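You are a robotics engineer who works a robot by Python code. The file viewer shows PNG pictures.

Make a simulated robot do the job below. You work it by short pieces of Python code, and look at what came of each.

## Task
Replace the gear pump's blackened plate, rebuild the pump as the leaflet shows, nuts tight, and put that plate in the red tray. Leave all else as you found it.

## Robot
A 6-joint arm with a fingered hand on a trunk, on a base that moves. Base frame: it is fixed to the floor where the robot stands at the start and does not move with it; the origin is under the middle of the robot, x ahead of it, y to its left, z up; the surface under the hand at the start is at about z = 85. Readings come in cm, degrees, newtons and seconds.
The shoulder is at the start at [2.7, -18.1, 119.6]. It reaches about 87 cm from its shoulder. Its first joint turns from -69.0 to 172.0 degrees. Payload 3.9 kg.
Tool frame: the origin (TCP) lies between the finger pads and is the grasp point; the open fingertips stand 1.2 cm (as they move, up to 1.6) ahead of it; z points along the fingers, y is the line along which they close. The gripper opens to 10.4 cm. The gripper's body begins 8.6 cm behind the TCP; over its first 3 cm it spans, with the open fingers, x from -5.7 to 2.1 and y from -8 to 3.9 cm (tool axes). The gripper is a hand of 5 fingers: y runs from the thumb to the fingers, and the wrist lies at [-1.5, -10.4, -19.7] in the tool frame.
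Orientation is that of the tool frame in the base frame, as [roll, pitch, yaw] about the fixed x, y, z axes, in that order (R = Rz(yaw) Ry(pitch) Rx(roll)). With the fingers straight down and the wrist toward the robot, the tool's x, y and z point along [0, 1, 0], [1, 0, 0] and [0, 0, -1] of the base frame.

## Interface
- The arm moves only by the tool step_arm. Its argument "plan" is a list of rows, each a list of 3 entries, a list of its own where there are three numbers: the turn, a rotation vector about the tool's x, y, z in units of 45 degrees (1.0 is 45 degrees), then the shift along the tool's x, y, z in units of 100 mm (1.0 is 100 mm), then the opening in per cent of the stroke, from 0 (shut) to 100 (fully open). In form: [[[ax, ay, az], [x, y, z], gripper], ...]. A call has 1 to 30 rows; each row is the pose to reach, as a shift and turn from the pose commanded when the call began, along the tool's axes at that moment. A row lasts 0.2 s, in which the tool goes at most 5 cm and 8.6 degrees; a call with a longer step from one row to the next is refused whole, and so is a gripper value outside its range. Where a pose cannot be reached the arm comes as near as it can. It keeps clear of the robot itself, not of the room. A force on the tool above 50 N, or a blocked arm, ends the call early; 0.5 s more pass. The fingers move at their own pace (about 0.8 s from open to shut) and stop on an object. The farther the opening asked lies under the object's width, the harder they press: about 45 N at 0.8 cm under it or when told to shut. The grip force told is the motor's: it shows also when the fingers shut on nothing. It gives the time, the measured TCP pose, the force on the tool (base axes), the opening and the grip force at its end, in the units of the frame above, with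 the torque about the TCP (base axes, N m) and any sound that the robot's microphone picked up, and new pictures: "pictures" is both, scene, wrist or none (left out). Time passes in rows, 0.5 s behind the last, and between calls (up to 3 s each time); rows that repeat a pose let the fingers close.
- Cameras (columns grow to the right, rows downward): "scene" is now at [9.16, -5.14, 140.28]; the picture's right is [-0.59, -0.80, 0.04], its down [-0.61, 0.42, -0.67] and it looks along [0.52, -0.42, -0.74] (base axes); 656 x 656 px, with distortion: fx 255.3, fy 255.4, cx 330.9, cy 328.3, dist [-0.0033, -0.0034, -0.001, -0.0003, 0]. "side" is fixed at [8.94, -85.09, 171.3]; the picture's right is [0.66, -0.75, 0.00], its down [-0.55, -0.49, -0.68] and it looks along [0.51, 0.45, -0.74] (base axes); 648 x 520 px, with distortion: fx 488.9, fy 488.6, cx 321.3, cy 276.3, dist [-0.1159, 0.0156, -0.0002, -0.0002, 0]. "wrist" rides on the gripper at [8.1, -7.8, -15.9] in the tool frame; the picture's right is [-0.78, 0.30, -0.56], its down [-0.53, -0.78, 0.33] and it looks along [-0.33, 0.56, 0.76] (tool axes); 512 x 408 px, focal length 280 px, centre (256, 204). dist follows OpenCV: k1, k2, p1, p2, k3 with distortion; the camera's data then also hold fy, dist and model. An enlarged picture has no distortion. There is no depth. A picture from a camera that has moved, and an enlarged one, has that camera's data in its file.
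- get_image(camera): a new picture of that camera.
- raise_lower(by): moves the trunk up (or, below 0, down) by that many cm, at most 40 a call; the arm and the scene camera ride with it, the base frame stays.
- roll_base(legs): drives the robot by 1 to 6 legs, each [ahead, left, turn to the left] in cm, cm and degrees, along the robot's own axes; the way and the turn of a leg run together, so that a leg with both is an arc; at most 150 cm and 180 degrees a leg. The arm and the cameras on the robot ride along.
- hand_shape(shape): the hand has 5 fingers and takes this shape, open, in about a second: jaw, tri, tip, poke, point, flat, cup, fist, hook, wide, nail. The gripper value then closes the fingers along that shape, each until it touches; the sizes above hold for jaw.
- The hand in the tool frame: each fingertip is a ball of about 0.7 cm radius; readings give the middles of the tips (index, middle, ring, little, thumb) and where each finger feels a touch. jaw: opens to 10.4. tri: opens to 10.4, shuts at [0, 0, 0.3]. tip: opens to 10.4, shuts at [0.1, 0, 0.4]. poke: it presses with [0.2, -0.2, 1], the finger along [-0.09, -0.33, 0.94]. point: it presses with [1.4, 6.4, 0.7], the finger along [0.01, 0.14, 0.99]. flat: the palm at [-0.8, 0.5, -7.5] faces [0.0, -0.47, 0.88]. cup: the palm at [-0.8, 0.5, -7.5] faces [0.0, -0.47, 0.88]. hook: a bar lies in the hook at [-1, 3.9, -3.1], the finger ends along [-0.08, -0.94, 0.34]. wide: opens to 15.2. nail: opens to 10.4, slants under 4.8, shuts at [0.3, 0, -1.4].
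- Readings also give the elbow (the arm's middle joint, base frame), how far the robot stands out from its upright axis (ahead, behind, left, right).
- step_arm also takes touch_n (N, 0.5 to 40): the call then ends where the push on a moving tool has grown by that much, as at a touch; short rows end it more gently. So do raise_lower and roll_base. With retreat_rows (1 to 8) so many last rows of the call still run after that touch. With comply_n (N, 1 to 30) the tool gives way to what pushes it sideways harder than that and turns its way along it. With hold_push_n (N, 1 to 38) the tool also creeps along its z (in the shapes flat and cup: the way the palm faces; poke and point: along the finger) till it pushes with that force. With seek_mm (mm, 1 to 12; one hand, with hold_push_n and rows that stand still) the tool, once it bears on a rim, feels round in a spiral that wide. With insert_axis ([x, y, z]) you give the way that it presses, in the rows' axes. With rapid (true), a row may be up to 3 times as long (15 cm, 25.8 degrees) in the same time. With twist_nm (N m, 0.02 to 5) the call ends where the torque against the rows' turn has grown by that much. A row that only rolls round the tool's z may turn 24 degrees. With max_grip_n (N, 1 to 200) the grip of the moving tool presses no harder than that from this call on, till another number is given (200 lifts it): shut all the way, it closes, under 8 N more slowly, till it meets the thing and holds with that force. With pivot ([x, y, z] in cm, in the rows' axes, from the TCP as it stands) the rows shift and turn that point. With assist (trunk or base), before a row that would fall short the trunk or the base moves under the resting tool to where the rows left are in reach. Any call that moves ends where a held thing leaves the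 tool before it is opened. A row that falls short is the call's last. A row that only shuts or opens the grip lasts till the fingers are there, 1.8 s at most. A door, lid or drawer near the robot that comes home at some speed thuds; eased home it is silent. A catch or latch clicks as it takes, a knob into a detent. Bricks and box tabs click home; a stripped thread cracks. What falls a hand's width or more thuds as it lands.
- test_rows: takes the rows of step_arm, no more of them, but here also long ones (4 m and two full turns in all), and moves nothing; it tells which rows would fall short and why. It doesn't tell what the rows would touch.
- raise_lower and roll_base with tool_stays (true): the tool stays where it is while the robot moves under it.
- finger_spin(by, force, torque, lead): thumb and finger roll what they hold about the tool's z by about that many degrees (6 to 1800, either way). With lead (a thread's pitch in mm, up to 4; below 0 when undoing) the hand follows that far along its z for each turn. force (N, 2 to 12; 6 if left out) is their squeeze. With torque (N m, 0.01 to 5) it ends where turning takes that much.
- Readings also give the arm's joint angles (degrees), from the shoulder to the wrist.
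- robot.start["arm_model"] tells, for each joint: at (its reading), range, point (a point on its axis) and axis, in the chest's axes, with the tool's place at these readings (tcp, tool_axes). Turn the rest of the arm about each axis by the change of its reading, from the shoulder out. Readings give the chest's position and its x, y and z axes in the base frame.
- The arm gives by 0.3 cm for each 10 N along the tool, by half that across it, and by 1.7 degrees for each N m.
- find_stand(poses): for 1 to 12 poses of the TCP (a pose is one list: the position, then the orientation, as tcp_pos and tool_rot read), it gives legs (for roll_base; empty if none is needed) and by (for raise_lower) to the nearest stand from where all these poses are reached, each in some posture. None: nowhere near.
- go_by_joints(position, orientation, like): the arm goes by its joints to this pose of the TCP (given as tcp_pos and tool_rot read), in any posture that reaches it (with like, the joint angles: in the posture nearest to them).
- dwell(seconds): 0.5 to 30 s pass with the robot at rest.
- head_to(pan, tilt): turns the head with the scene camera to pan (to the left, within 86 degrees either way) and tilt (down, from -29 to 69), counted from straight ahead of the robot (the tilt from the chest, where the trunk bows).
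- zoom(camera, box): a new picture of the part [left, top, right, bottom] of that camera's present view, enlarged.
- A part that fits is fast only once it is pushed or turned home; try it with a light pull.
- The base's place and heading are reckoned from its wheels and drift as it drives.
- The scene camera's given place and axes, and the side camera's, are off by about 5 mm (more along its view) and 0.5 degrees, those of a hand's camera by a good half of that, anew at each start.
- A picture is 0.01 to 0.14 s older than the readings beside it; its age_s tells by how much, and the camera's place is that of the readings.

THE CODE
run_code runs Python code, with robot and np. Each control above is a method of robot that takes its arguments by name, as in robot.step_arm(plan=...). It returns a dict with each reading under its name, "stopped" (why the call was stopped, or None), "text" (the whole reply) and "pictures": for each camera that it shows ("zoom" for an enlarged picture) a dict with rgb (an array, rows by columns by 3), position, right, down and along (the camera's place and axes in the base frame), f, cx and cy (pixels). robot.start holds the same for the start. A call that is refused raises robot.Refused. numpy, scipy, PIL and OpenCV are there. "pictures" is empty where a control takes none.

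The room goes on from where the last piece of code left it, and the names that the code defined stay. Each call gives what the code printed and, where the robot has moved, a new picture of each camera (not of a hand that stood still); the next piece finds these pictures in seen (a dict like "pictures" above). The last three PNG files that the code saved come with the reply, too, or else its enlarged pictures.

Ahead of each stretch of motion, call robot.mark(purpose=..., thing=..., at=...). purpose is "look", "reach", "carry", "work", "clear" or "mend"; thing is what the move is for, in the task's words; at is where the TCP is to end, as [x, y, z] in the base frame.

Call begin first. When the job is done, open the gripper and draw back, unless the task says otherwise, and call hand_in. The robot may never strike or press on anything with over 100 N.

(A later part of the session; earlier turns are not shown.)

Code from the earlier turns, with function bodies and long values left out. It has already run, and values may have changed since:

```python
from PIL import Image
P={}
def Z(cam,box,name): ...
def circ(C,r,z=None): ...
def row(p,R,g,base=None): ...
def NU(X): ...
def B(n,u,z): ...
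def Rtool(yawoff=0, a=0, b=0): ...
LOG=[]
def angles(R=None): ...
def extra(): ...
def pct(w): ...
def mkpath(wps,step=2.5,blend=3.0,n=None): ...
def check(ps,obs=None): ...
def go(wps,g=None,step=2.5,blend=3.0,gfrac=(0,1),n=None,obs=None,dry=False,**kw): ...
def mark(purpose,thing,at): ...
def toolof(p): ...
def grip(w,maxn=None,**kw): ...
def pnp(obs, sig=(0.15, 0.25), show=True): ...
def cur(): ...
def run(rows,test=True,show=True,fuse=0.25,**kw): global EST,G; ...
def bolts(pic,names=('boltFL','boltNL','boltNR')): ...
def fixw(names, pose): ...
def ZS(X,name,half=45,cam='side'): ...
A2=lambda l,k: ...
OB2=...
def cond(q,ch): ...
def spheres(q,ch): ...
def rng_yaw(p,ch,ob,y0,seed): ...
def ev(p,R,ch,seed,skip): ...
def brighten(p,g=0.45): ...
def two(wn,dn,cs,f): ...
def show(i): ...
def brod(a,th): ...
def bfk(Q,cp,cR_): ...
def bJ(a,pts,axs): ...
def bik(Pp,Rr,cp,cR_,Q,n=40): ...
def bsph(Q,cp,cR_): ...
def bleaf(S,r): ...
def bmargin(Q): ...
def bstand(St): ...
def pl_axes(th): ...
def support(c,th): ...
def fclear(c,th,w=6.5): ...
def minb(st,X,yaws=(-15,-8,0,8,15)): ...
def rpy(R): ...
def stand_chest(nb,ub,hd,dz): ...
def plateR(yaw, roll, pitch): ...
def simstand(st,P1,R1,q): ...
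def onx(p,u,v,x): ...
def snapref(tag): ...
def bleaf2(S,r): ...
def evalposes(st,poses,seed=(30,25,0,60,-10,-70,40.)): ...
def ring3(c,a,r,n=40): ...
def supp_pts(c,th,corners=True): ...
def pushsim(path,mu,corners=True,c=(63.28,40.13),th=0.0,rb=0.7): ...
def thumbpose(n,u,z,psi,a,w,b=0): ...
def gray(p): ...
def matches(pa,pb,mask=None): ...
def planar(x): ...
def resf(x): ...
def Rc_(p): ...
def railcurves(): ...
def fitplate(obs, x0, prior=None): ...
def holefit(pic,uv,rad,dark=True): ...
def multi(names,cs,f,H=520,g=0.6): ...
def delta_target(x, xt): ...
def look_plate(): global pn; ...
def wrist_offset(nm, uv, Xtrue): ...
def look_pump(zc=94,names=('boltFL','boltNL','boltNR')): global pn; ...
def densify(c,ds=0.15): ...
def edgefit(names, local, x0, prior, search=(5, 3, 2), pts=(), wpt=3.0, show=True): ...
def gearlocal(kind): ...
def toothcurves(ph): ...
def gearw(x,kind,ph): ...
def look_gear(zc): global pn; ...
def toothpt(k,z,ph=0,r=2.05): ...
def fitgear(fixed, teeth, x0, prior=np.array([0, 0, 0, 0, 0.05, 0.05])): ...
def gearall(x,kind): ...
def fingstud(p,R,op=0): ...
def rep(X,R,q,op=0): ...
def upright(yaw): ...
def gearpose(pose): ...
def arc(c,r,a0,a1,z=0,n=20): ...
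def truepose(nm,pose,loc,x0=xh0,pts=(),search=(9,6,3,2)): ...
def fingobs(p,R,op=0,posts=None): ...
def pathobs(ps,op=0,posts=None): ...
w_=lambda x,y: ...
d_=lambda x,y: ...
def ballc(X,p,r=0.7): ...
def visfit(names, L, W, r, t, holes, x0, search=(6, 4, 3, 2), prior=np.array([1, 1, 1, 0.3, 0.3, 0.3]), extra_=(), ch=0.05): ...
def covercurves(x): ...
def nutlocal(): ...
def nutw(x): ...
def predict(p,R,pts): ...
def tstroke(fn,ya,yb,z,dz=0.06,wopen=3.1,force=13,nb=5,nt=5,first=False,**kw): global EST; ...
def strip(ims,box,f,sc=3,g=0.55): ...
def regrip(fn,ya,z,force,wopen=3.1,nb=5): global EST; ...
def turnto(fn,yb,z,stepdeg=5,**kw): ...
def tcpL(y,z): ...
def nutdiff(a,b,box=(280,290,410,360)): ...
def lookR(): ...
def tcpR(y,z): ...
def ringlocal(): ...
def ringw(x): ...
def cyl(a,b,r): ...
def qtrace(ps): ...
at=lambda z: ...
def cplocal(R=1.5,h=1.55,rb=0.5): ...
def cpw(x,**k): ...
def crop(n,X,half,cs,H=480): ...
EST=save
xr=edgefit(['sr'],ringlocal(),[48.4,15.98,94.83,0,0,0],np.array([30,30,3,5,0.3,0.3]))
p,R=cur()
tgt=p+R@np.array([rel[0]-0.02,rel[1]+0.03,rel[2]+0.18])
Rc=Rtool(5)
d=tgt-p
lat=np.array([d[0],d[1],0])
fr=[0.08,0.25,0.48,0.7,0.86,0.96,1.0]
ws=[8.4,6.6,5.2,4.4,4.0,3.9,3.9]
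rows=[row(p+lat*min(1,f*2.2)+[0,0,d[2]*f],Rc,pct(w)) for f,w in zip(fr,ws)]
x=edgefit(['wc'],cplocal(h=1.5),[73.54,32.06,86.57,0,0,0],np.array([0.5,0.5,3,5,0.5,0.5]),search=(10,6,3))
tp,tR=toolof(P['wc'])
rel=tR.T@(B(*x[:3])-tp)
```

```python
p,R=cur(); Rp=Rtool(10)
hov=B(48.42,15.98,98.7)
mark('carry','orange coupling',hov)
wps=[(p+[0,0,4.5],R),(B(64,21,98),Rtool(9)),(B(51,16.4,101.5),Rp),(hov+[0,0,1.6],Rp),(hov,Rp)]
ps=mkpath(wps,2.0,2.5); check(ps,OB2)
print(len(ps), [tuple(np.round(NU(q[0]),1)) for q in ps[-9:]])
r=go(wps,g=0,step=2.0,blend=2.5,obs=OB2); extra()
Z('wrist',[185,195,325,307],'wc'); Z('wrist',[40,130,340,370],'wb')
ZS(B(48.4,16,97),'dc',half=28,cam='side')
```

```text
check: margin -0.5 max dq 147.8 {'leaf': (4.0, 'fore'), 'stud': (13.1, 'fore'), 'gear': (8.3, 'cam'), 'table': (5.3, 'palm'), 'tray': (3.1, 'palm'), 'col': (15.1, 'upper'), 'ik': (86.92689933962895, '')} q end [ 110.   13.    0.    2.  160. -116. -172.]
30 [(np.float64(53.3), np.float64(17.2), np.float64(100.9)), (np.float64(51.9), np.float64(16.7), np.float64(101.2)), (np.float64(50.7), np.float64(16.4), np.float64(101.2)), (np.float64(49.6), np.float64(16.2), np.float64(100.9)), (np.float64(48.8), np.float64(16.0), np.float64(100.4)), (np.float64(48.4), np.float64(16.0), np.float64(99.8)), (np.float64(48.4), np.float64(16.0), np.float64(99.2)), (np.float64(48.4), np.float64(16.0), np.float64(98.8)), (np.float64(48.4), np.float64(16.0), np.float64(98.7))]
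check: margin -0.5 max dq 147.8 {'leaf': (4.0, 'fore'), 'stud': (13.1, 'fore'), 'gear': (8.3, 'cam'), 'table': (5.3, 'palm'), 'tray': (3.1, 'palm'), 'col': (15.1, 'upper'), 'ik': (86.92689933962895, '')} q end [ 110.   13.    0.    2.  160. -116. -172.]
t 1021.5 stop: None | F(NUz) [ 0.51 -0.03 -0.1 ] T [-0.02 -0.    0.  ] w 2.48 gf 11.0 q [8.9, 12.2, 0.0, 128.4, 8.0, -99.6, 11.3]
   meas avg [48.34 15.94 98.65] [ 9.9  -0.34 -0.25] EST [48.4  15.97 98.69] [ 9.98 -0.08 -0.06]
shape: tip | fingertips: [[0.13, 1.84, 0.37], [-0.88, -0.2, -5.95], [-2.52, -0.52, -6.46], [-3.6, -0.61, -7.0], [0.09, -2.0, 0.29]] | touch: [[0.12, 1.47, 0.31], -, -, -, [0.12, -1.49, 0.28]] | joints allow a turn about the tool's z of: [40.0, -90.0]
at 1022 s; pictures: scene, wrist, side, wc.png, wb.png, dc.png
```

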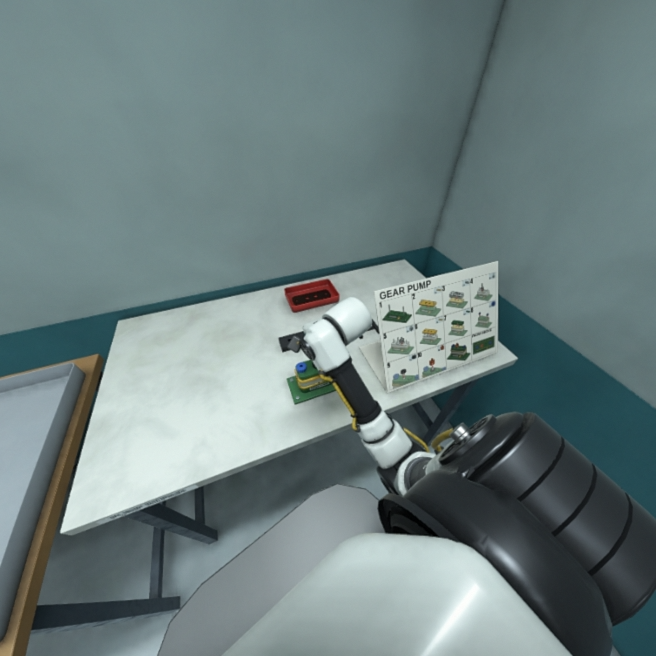

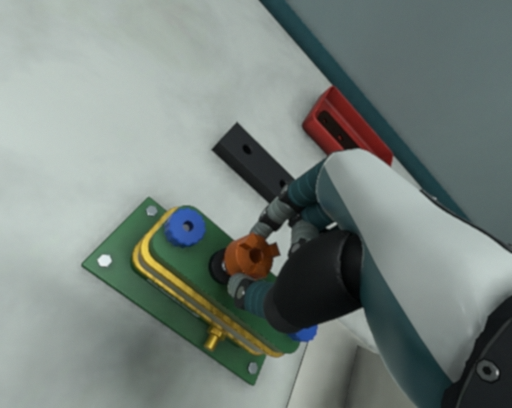

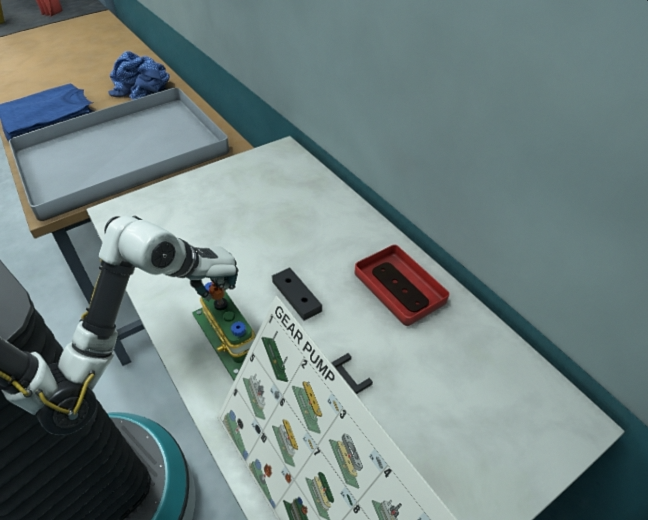

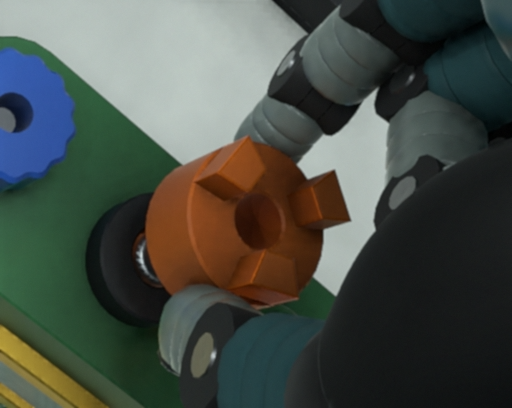

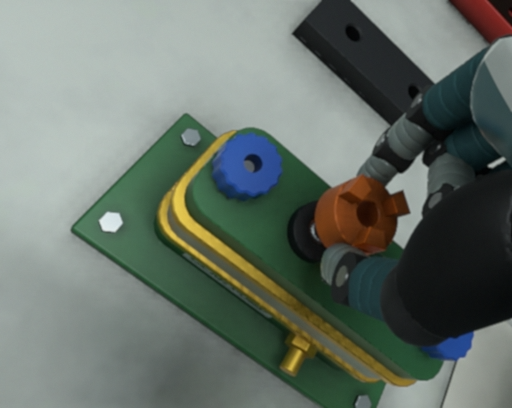

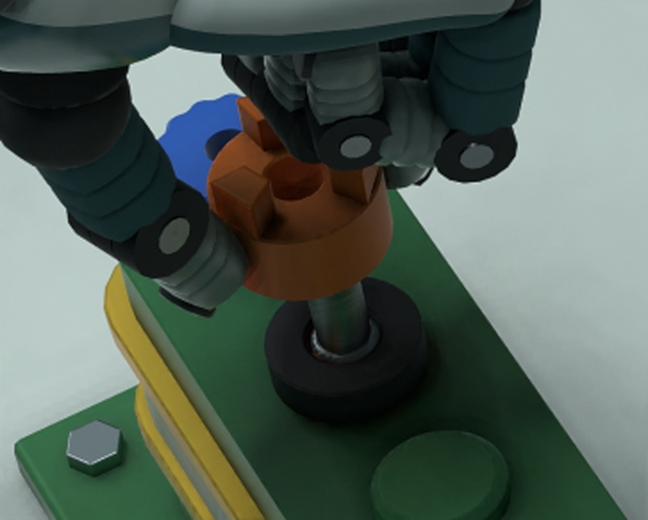

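```python
Z('wrist',[60,170,350,401],'wb')
pn=pnp(bolts('wb'))
fixw(['wc','wb'],pn[:2])
c0=NU(pn[0]+pn[1]@np.array([0.1,-0.03,-0.32]))
cl=lambda: cplocal(h=1.5,rb=0.53)
x=edgefit(['wc','dc'],cl(),[*c0,0,0,0],np.array([1,1,1,5,0.2,0.2]),search=(8,5,3))
xw=edgefit(['wc'],cl(),[*c0,0,0,0],np.array([1,1,10,5,0.2,0.2]),search=(8,5,3))
xr=edgefit(['wc','dc'],ringlocal(),[48.4,15.98,94.85,0,0,0],np.array([1,1,1,5,2,2]),search=(6,4,2))
sh=[circ(B(48.4,15.98,94.72),0.45),circ(B(48.4,15.98,94.72),0.6),circ(B(48.4,15.98,96.6),0.45),circ(B(48.4,15.98,95.6),0.45)]
multi(['wc','dc'],cpw(x,h=1.5,rb=0.53)+ringw(xr)+sh,'m.png',700)
```

```text
pnp [48.31 15.91 98.65] [10.01 -0.3  -0.3 ] by cam [48.37 15.92 98.66] read [48.4  15.97 98.69] res [ 0.   -0.   -0.    0.01 -0.   -0.  ]
edgefit [48.24 15.78 99.05 -0.01 -0.24 -0.83] inliers 168 of 206
edgefit [48.26 15.8  99.02 -0.   -0.76 -0.99] inliers 93 of 111
edgefit [48.4  15.96 94.88 -0.    1.41 -0.25] inliers 131 of 160
at 1022 s; pictures: wb.png, m.png
```

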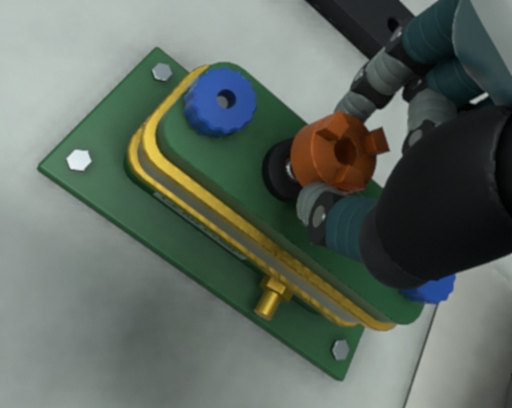

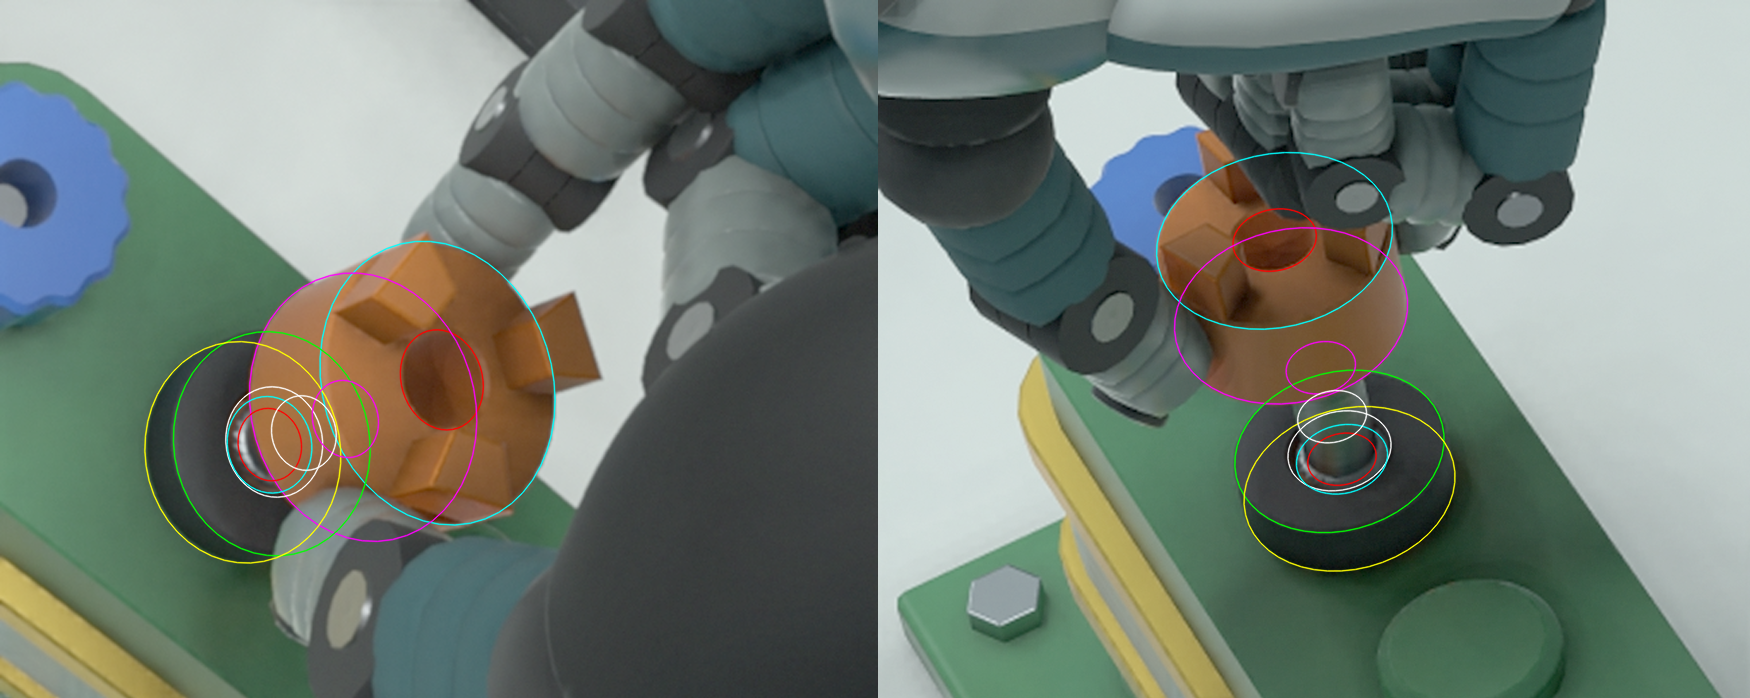

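```python
p,R=cur(); sft=B(0.15,0.185,0)
mark('carry','orange coupling',p+sft+[0,0,-2.57])
dz=[0.15,0.45,0.75,1.0,1.25,1.5,1.75,2.0,2.25,2.45,2.6]
rows=[row(p+sft*min(1,(i+1)/2)+[0,0,-d],R,0) for i,d in enumerate(dz)]
r=run(rows,touch_n=3.5); extra()
def lookcp(z0):
    global pn
    Z('wrist',[185,195,325,307],'wc'); Z('wrist',[60,160,360,399],'wb'); ZS(B(48.4,16,96.5),'dc',half=28,cam='side')
    pn=pnp(bolts('wb',('boltFL','boltNL'))); fixw(['wc','wb'],pn[:2])
    c0=NU(pn[0]+pn[1]@np.array([0.1,-0.03,-0.36]))
    if z0: c0=np.array([48.4,15.98,z0])
    x=edgefit(['wc','dc'],cl(),[*c0,0,0,0],np.array([1,1,1,5,0.2,0.2]),search=(8,5,3))
    print('coupling top in tool',pn[1].T@(B(*x[:3])-pn[0]))
    multi(['wc','dc'],cpw(x,h=1.5,rb=0.53),'m.png',700); return x
x=lookcp(None)
```

```text
t 1024.3 stop: None | F(NUz) [-0.3  -0.75  0.4 ] T [0.01 0.01 0.01] w 2.38 gf 12.1 q [6.1, 12.2, 0.0, 125.8, 7.7, -94.3, 11.0]
   meas avg [48.56 16.14 96.08] [ 9.89 -0.34 -0.15] EST [48.55 16.15 96.09] [ 9.95 -0.15 -0.09]
shape: tip | fingertips: [[0.13, 1.62, 0.31], [-0.88, -0.2, -5.95], [-2.42, -0.38, -6.57], [-3.6, -0.61, -7.0], [0.11, -1.81, 0.17]] | touch: [[0.09, 1.48, 0.25], -, -, -, [0.0, -1.46, 0.26]] | joints allow a turn about the tool's z of: [50.0, -100.0]
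pnp [48.55 16.11 96.09] [ 9.98 -0.27 -0.11] by cam [48.6  16.08 96.06] read [48.55 16.15 96.09] res [ 0.   -0.   -0.    0.01]
edgefit [48.47 15.95 96.52  0.01 -1.97 -0.21] inliers 134 of 189
coupling top in tool [ 0.17 -0.05 -0.42]
at 1024 s; pictures: scene, wrist, side, wb.png, m.png
```

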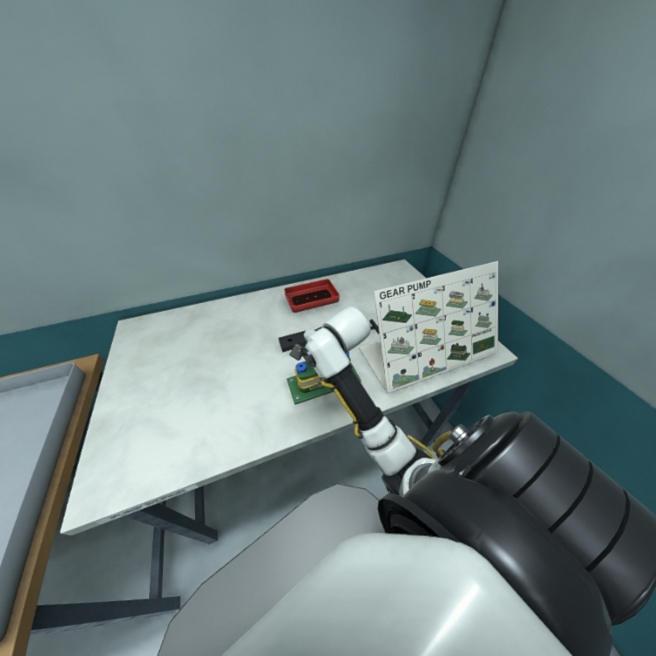

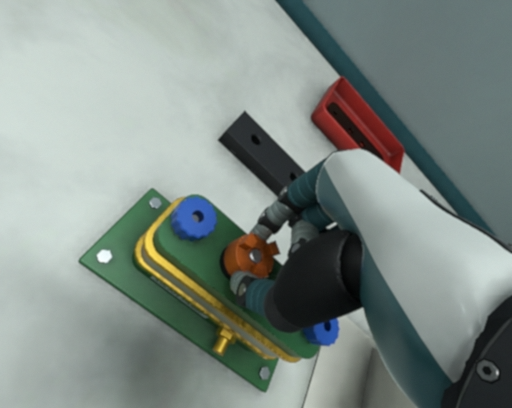

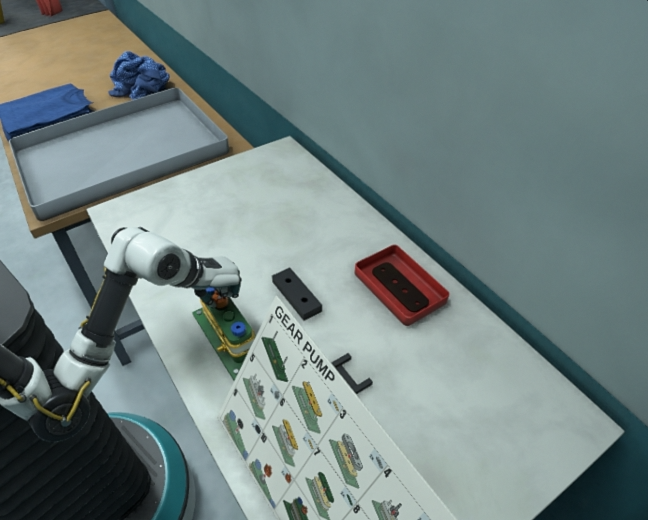

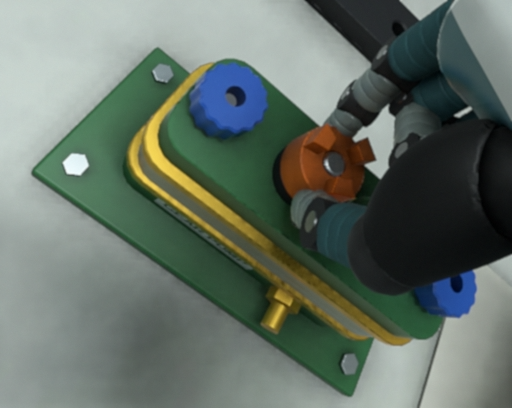

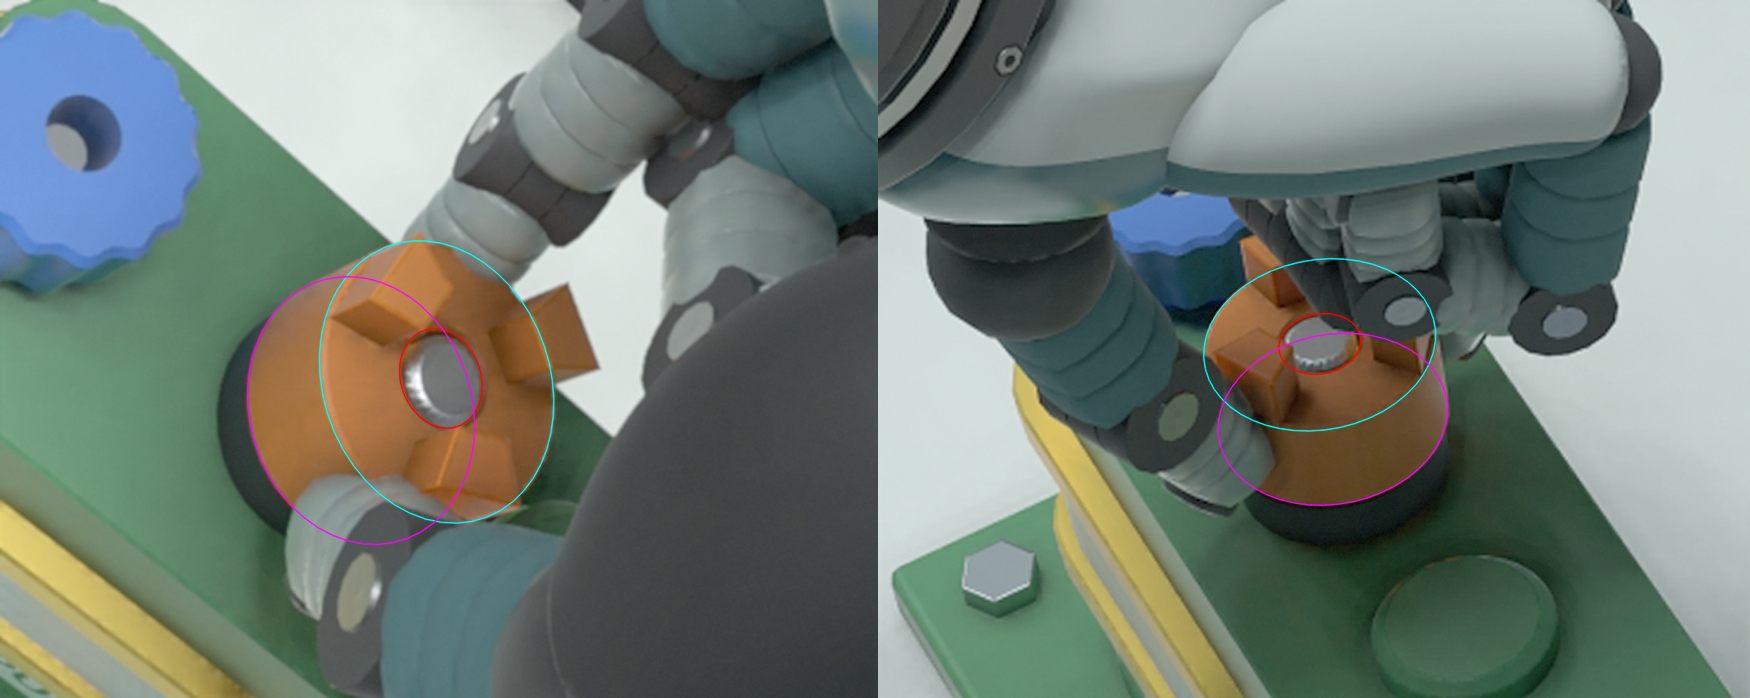

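```python
p,R=cur()
mark('work','orange coupling',p+[0,0,-0.3])
rows=[row(p+B(-0.04*min(1,i+1),0,-d),R,0) for i,d in enumerate([0.02,0.12,0.24,0.36,0.48,0.6])]
r=run(rows,touch_n=12,max_grip_n=26); extra(); print(r['text'])
x=lookcp(96.45)
```

```text
t 1025.7 stop: None | F(NUz) [-1.45  0.38  7.8 ] T [-0.03  0.01  0.  ] w 2.06 gf 26.0 q [5.8, 11.8, 0.0, 125.6, 6.9, -93.7, 10.4]
   meas avg [48.51 16.12 95.98] [10.02  0.1   0.11] EST [48.51 16.15 95.49] [ 9.95 -0.15 -0.09]
shape: tip | fingertips: [[0.01, 1.66, 0.29], [-0.81, -0.32, -5.94], [-2.42, -0.38, -6.57], [-3.6, -0.61, -7.0], [0.19, -1.72, 0.17]] | touch: [[-0.07, 1.51, 0.32], -, -, -, [0.16, -1.46, 0.19]] | joints allow a turn about the tool's z of: [50.0, -100.0]
t: 1025.7
tcp_pos: [42.69, -27.99, 95.98]
tool_rot: [180.0, 0.0, 85.2]
ft_force: [-1.5, 0.0, 7.8]
torque: [-0.03, 0.0, 0.0]
grip_width: 2.06
grip_force: 26.0
shape: tip
fingertips: [[0.01, 1.66, 0.29], [-0.81, -0.32, -5.94], [-2.42, -0.38, -6.57], [-3.6, -0.61, -7.0], [0.19, -1.72, 0.17]]
touch: [[-0.07, 1.51, 0.32], -, -, -, [0.16, -1.46, 0.19]]
joint angles: [5.8, 11.8, 0.0, 125.6, 6.9, -93.7, 10.4]
elbow: [7.27, -25.2, 97.63]
joints allow a turn about the tool's z of: [50.0, -100.0]
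trunk travel left (down, up): [-40.1, 5.7]
robot x, y, heading: [-0.66, -0.47, 0.1]
stands out: [47.5, 28.7, 28.4, 34.0]
chest position: [-3.1, -0.83, 129.73]
chest axes: [[1.0, 0.0007, -0.0092], [-0.0007, 1.0, 0.002], [0.0092, -0.002, 1.0]]
head pan, tilt: [-36.5, 44.5]
pnp [48.49 16.1  95.97] [10.05  0.2   0.19] by cam [48.58 16.12 95.98] read [48.51 16.15 95.49] res [-0. -0. -0.  0.]
edgefit [48.43 15.98 96.45  0.03 -0.27  0.35] inliers 141 of 185
coupling top in tool [ 0.13 -0.03 -0.48]
at 1026 s; pictures: scene, wrist, side, wb.png, m.png
```

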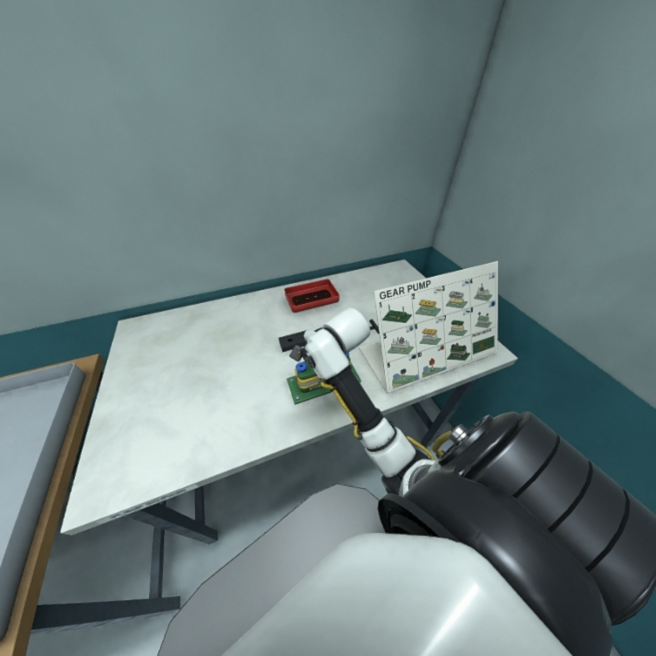

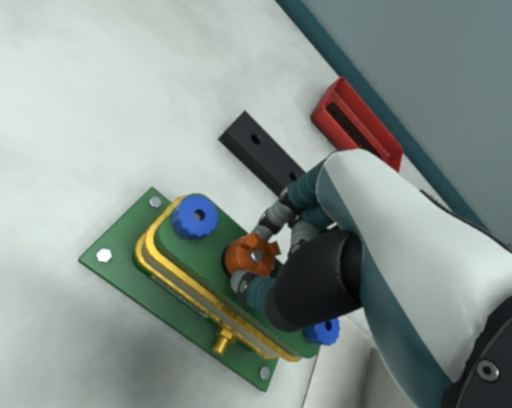

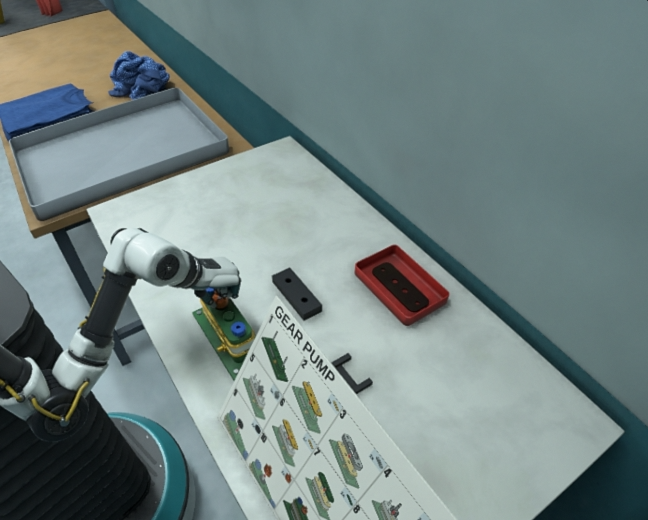

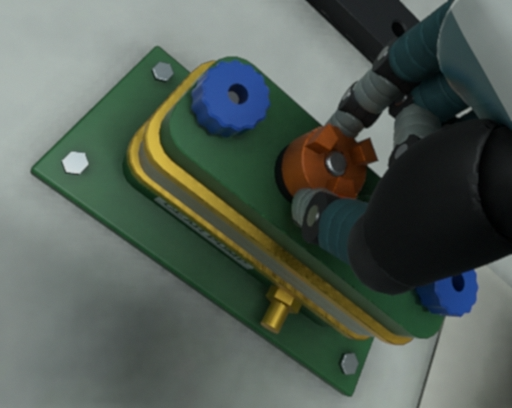

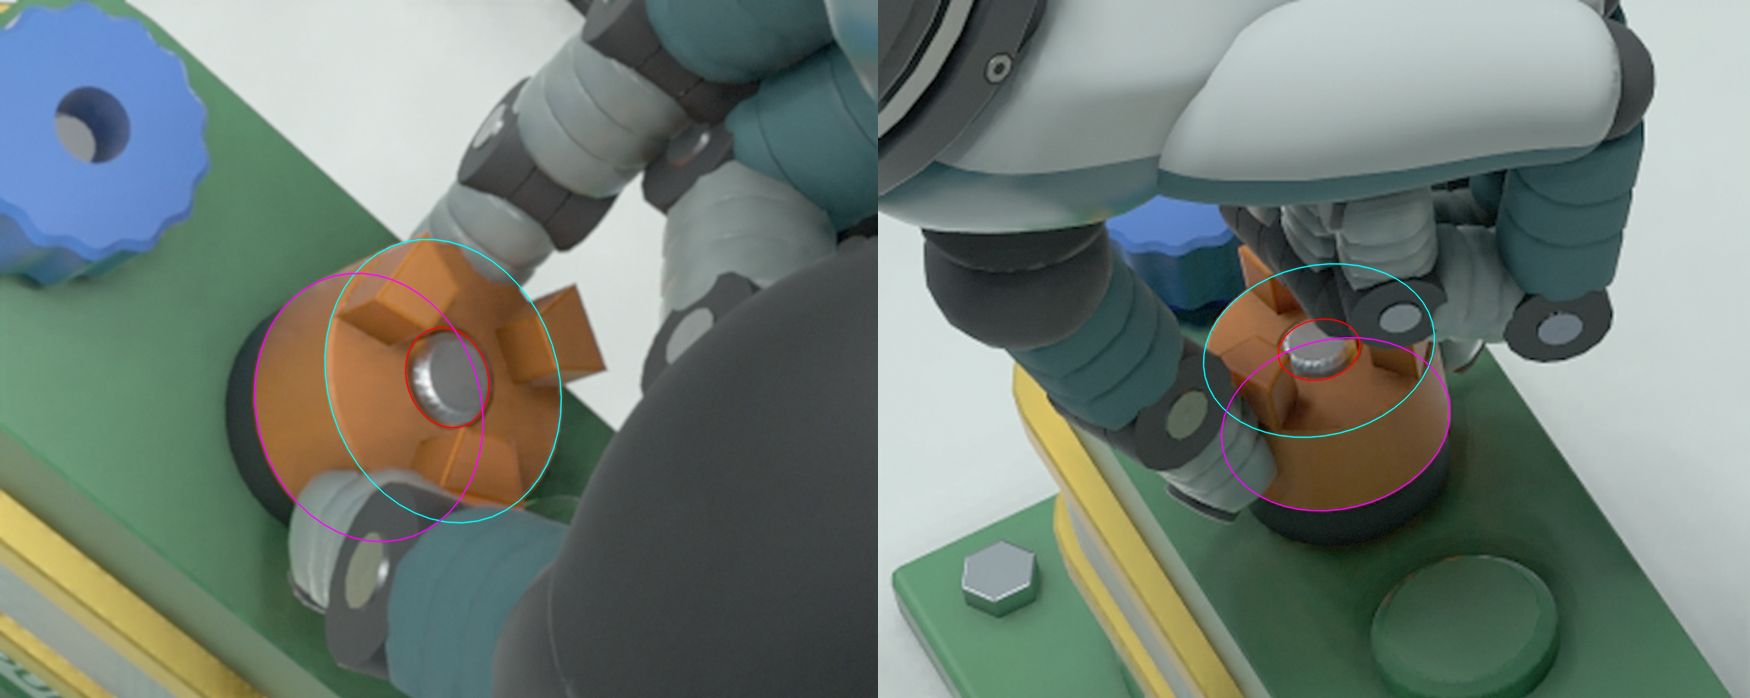

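```python
R=cur()[1]; p=cur()[0]
rows=[row(p+B(0.02,0,-d),R,0) for d in (0.1,0.22,0.34,0.46,0.55)]
r=run(rows,touch_n=9,max_grip_n=36); extra(); print([l for l in r['text'].split('\n') if 'sound' in l or 'heard' in l or 'click' in l])
x=lookcp(96.45)
```

```text
t 1026.9 stop: None | F(NUz) [-2.63  1.01 15.7 ] T [ 0.04 -0.   -0.01] w 1.99 gf 36.2 q [5.6, 11.9, 0.0, 125.4, 6.9, -92.9, 10.5]
   meas avg [48.41 16.15 95.86] [10.08  0.11  0.46] EST [48.41 16.15 95.86] [10.08  0.11  0.46]
shape: tip | fingertips: [[0.01, 1.66, 0.29], [-0.81, -0.32, -5.94], [-2.42, -0.38, -6.57], [-3.6, -0.61, -7.0], [0.08, -1.6, 0.21]] | touch: [[0.04, 1.65, 0.3], -, -, -, [0.09, -1.39, 0.18]] | joints allow a turn about the tool's z of: [50.0, -100.0]
[]
pnp [48.47 16.1  95.91] [10.05  0.2   0.45] by cam [48.41 16.15 95.91] read [48.41 16.15 95.86] res [-0.01 -0.    0.    0.  ]
edgefit [48.51 15.97 96.46  0.03 -0.57  0.5 ] inliers 150 of 190
coupling top in tool [ 0.12  0.06 -0.56]
at 1027 s; pictures: scene, wrist, side, wb.png, m.png
```

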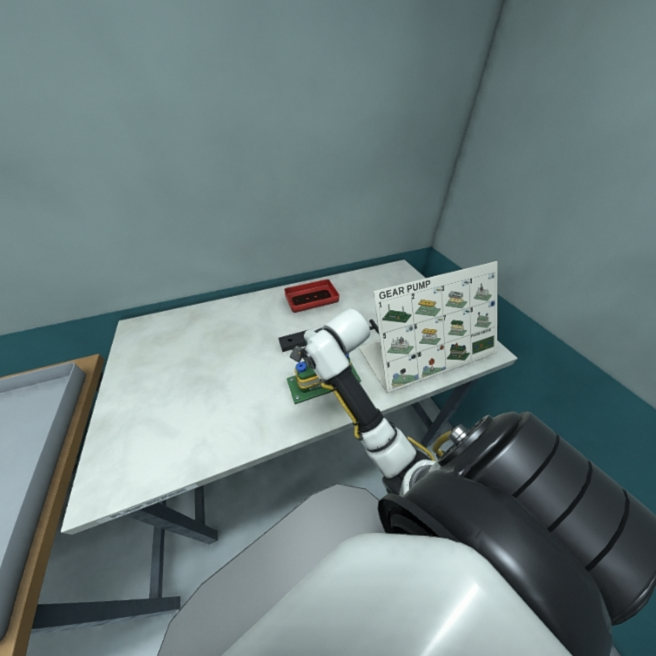

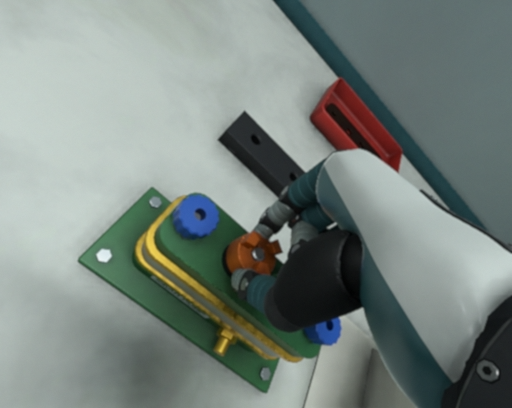

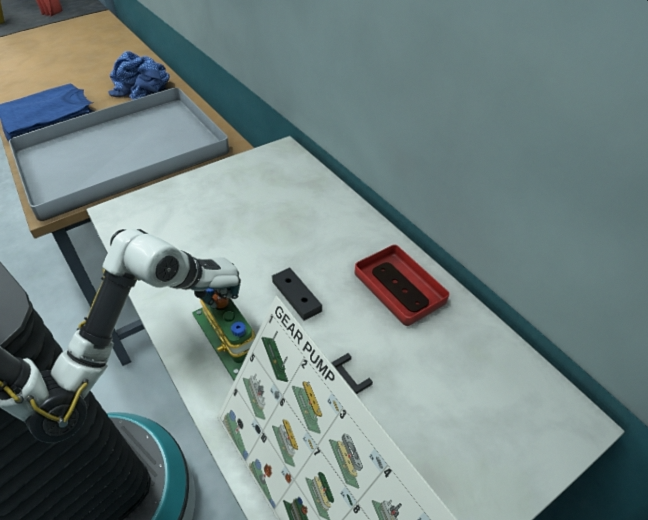

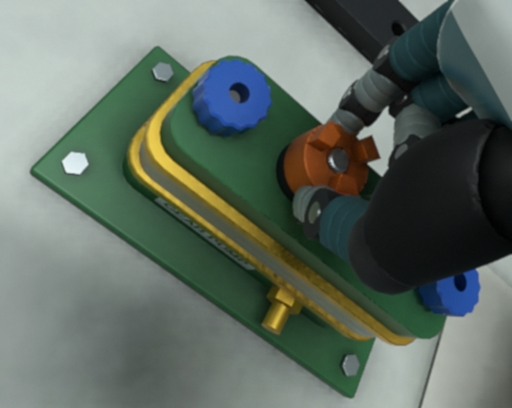

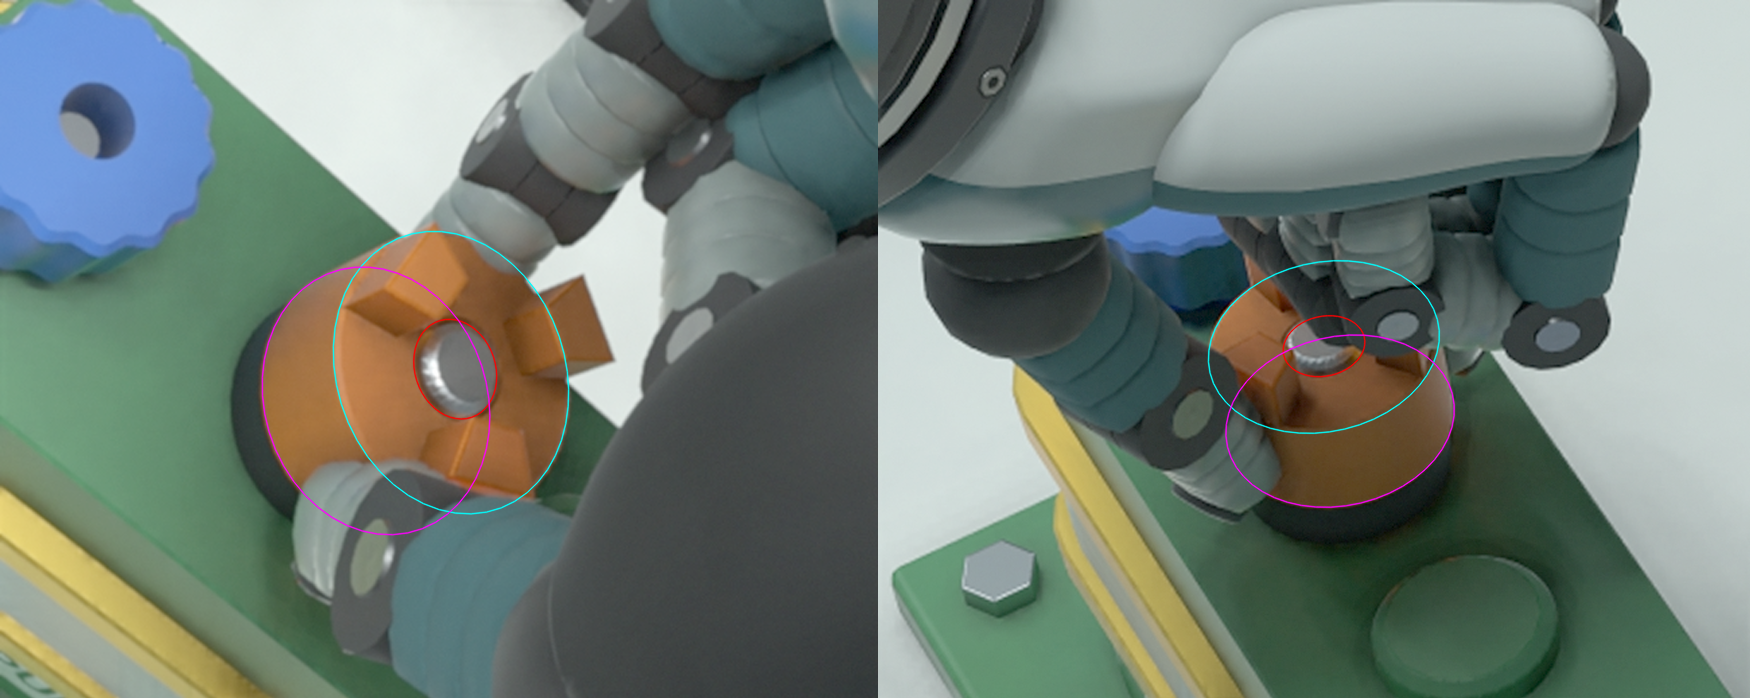

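```python
EST=(B(48.53,16.15,94.94),Rtool(9.95,-0.15,-0.09)); p,R=cur()
mark('work','orange coupling',B(48.5,16.15,96.2))
rows=[row(p+[0,0,d],R,0) for d in (0.3,0.7,1.0,1.15,1.27,1.27,1.27)]
r=run(rows,max_grip_n=18); extra()
x=lookcp(96.5)
```

```text
t 1028.6 stop: None | F(NUz) [-0.29  0.08 -0.4 ] T [ 0.01 -0.03 -0.02] w 1.99 gf 18.3 q [6.5, 11.8, 0.0, 125.8, 7.1, -94.8, 10.4]
   meas avg [48.61 16.1  96.12] [ 9.96  0.03 -0.33] EST [48.55 16.14 96.19] [ 9.95 -0.1  -0.15]
mean force: [-0.31, -0.08, -0.5] | shape: tip | fingertips: [[0.01, 1.66, 0.29], [-0.81, -0.32, -5.94], [-2.42, -0.38, -6.57], [-3.6, -0.61, -7.0], [0.3, -1.69, 0.31]] | touch: [[-0.04, 1.48, 0.28], -, -, -, [0.17, -1.51, 0.34]] | joints allow a turn about the tool's z of: [50.0, -100.0]
pnp [48.58 16.11 96.2 ] [10.03  0.07 -0.34] by cam [48.62 16.07 96.14] read [48.55 16.14 96.19] res [ 0.   -0.01 -0.    0.01]
edgefit [48.49 15.93 96.68  0.01  0.14 -0.62] inliers 129 of 169
coupling top in tool [ 0.19 -0.06 -0.48]
at 1029 s; pictures: scene, wrist, side, wb.png, m.png
```

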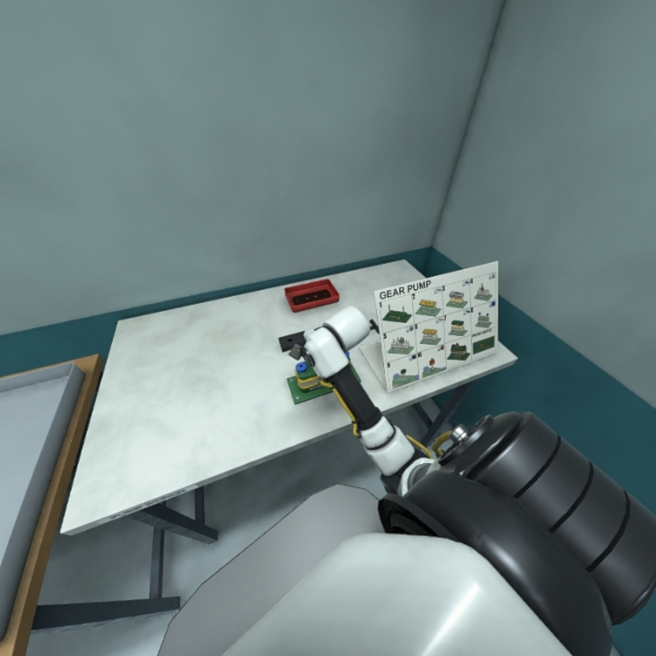

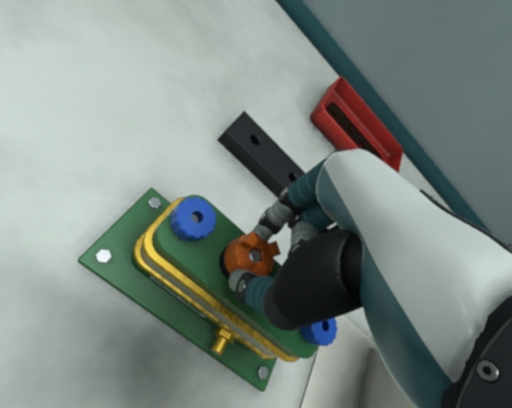

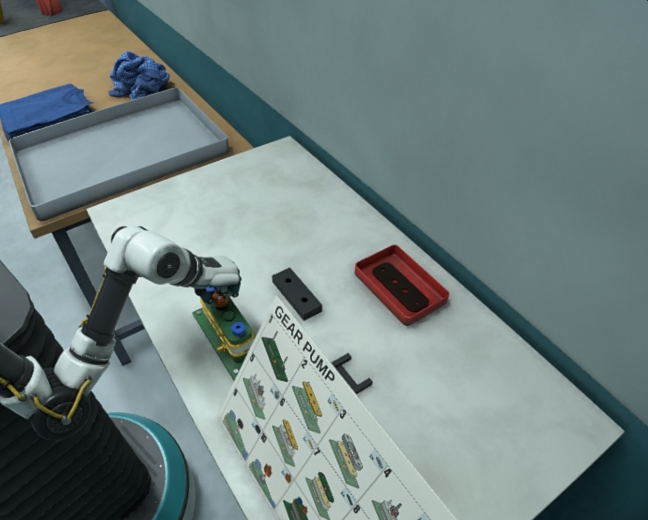

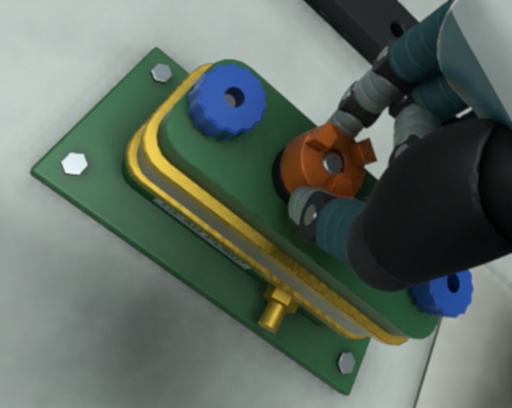

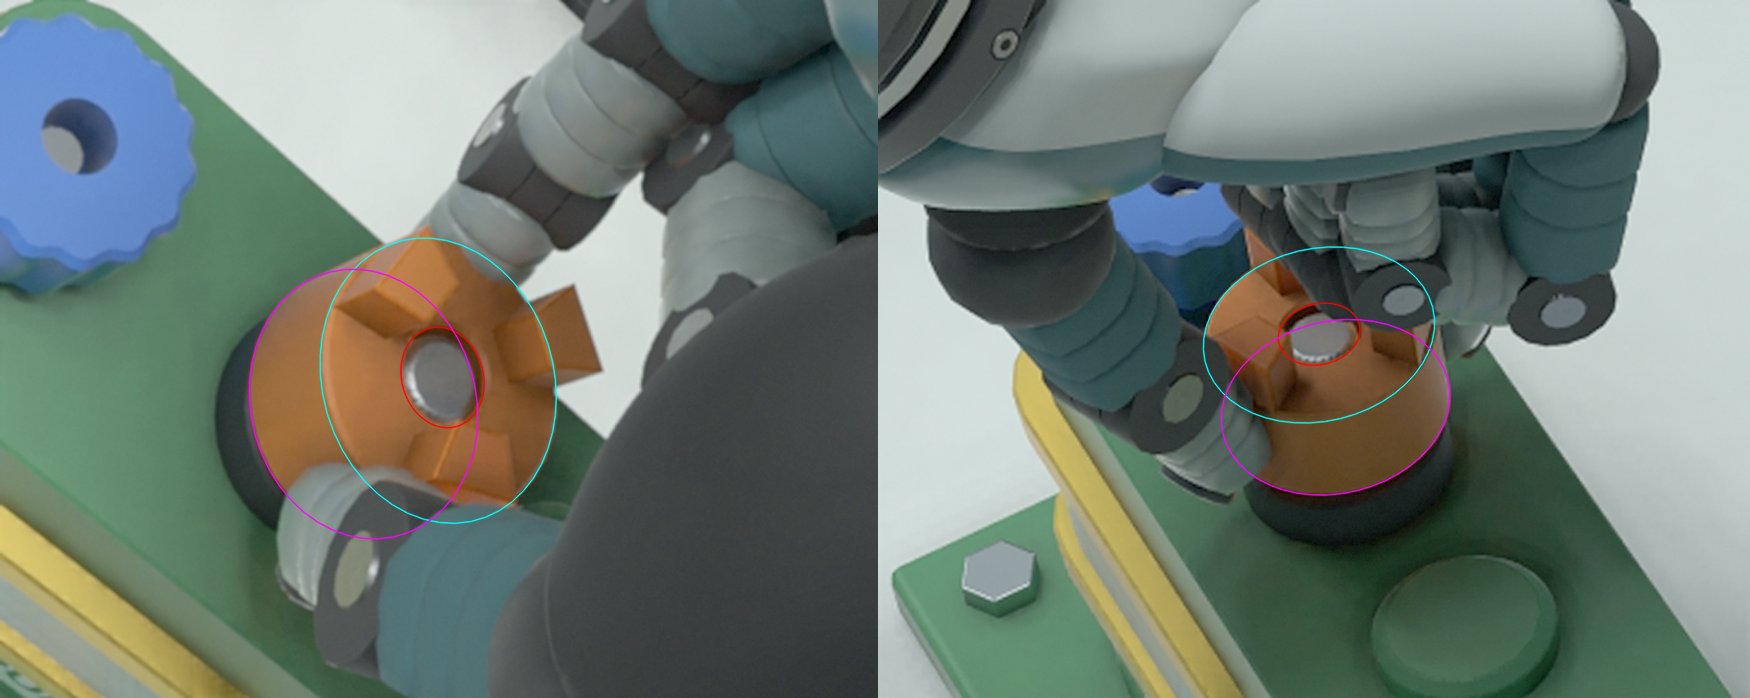

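```python
for r in LOG[:14]:
    print(r['t'],'stop',r['stopped'],NU(r['tcp_pos']),'F',NU(r['ft_force']),'T',NU(r['torque']),'w',r['grip_width'],'gf',r['grip_force'],r['fingertips'][0],r['fingertips'][4],r.get('touch'),[ (k,r[k]) for k in r if k not in LOG[-1] and k!='touch'])
print(set(k for r in LOG for k in r))
for r in LOG:
    for k in r:
        if 'sound' in k or 'hear' in k: print(r['t'],k,r[k])
X=B(48.4,15.98,96.4)
rowsI=[]
for ns in (('w4','w5','w6','w7'),('d5','d6','d7','d8')):
    o=[]
    for n in ns:
        try: o.append(crop(n,X,3.6,[]))
        except Exception as e: print(n,e); o.append(np.zeros((480,480,3),np.uint8))
    rowsI.append(np.hstack(o))
Image.fromarray(np.vstack(rowsI)).save('m.png')
```

```text
0.9 stop None [ 60.09 -11.54 125.65] F [ 0.43 -0.32  0.1 ] T [ 0.    0.01 -0.01] w 10.31 gf 0.1 [0.04, 5.85, 0.29] [0.01, -5.86, 0.22] None []
2.8 stop None [ 60.12 -11.64 135.5 ] F [ 0.05  0.19 -0.3 ] T [-0.02  0.01  0.02] w 10.41 gf 0.2 [0.02, 5.8, 0.21] [0.01, -5.95, 0.2] None []
8.0 stop None [ 48.03  16.35 102.83] F [1.17 0.1  0.2 ] T [-0.01  0.01  0.  ] w 5.36 gf 0.0 [0.07, 3.44, 0.39] [0.04, -3.54, 0.3] None []
9.9 stop None [48.22 16.08 96.38] F [-0.24  0.27  0.  ] T [-0.01  0.   -0.03] w 4.41 gf 0.0 [0.02, 2.87, 0.44] [0.0, -3.01, 0.34] None []
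11.7 stop None [48.2  16.08 96.38] F [-0.55  0.25  0.6 ] T [ 0.   -0.02  0.  ] w 2.4 gf 24.8 [0.06, 2.17, 0.43] [0.0, -1.5, 0.32] [[-0.03, 1.75, 0.38], None, None, None, [0.06, -1.21, 0.29]] []
13.5 stop stopped in row 5: the held thing left the tool; the commanded pose is now the measured one [48.   16.06 98.18] F [-0.16  0.56  0.  ] T [-0.01  0.02 -0.01] w 0.0 gf 6.3 [0.29, 0.18, 0.29] [-0.67, 0.28, 0.0] None [('stopped in row 5', 'the held thing left the tool; the commanded pose is now the measured one')]
16.6 stop None [48.16 15.77 96.06] F [ 0.02 -0.32 -0.6 ] T [0.02 0.04 0.04] w 4.27 gf 0.1 [-0.01, 2.89, 0.42] [0.01, -2.99, 0.39] None []
17.8 stop None [48.28 16.   96.41] F [-0.53  0.35 -0.6 ] T [ 0.01  0.02 -0.03] w 2.57 gf 0.3 [0.15, 2.4, 0.46] [-0.02, -1.86, 0.32] [None, None, None, None, [0.0, -1.23, 0.33]] []
19.2 stop None [47.9  16.08 96.54] F [-6.74  0.34 -0.6 ] T [-0.01 -0.01  0.02] w 2.44 gf 44.9 [0.02, 2.21, 0.23] [0.07, -0.8, 0.03] [[-0.01, 2.2, 0.2], None, None, None, [0.09, -0.69, 0.11]] []
21.0 stop None [48.14 15.99 99.43] F [ 0.82 -0.01 -0.9 ] T [-0.01 -0.04  0.01] w 1.85 gf 14.8 [-0.04, 1.91, 0.37] [0.05, -1.27, 0.31] [[0.0, 1.93, 0.4], None, None, None, [0.1, -1.09, 0.27]] []
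25.7 stop None [73.25 32.   87.44] F [ 0.3   0.34 -0.8 ] T [ 0.    0.01 -0.02] w 1.82 gf 14.2 [-0.04, 1.91, 0.37] [0.25, -1.29, 0.32] [[0.0, 1.9, 0.45], None, None, None, [0.2, -1.13, 0.36]] []
27.8 stop stopped in row 8: the force on the tool changed by as much as was asked; the commanded pose now lies on the row's line, as far along as the tool got [73.21 32.02 86.67] F [-0.66  1.42  1.7 ] T [-0.04  0.07 -0.04] w 1.85 gf 13.6 [-0.04, 1.91, 0.37] [0.15, -1.3, 0.24] [[0.02, 1.83, 0.41], None, None, None, [0.07, -1.11, 0.24]] [('stopped in row 8', "the force on the tool changed by as much as was asked; the commanded pose now lies on the row's line, as far along as the tool got")]
30.3 stop None [73.33 31.87 89.12] F [-0.27 -0.24  0.4 ] T [-0.02  0.01 -0.02] w 4.29 gf 0.0 [-0.02, 2.85, 0.43] [-0.03, -2.91, 0.33] None []
35.0 stop None [48.38 15.95 95.53] F [ 0.12  0.07 -0.1 ] T [-0.01  0.01  0.02] w 3.88 gf 0.1 [0.02, 2.62, 0.36] [-0.02, -2.71, 0.33] None []
{'fingers rolled', 'tcp_pos', 'chest position', 'stopped in row 4', 'stopped in row 3', 'robot x, y, heading', 'elbow', 'stopped in row 10', 'stands out', 'text', 'stopped in row 6', 'grip_width', 'chest axes', "joints allow a turn about the tool's z of", 'grip_force', 'stopped in row 8', 'head pan, tilt', 't', 'fingertips', 'stopped in row 7', 'touch', 'stopped in row 9', 'stopped in row 17', 'trunk travel left (down, up)', 'stopped', 'stopped in row 5', 'joint angles', 'stopped in row 15', 'ft_force', 'torque', 'stopped in row 16', 'shape', 'stopped in row 14', 'strokes', 'tool_rot', 'mean force'}
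at 1029 s; pictures: m.png
```

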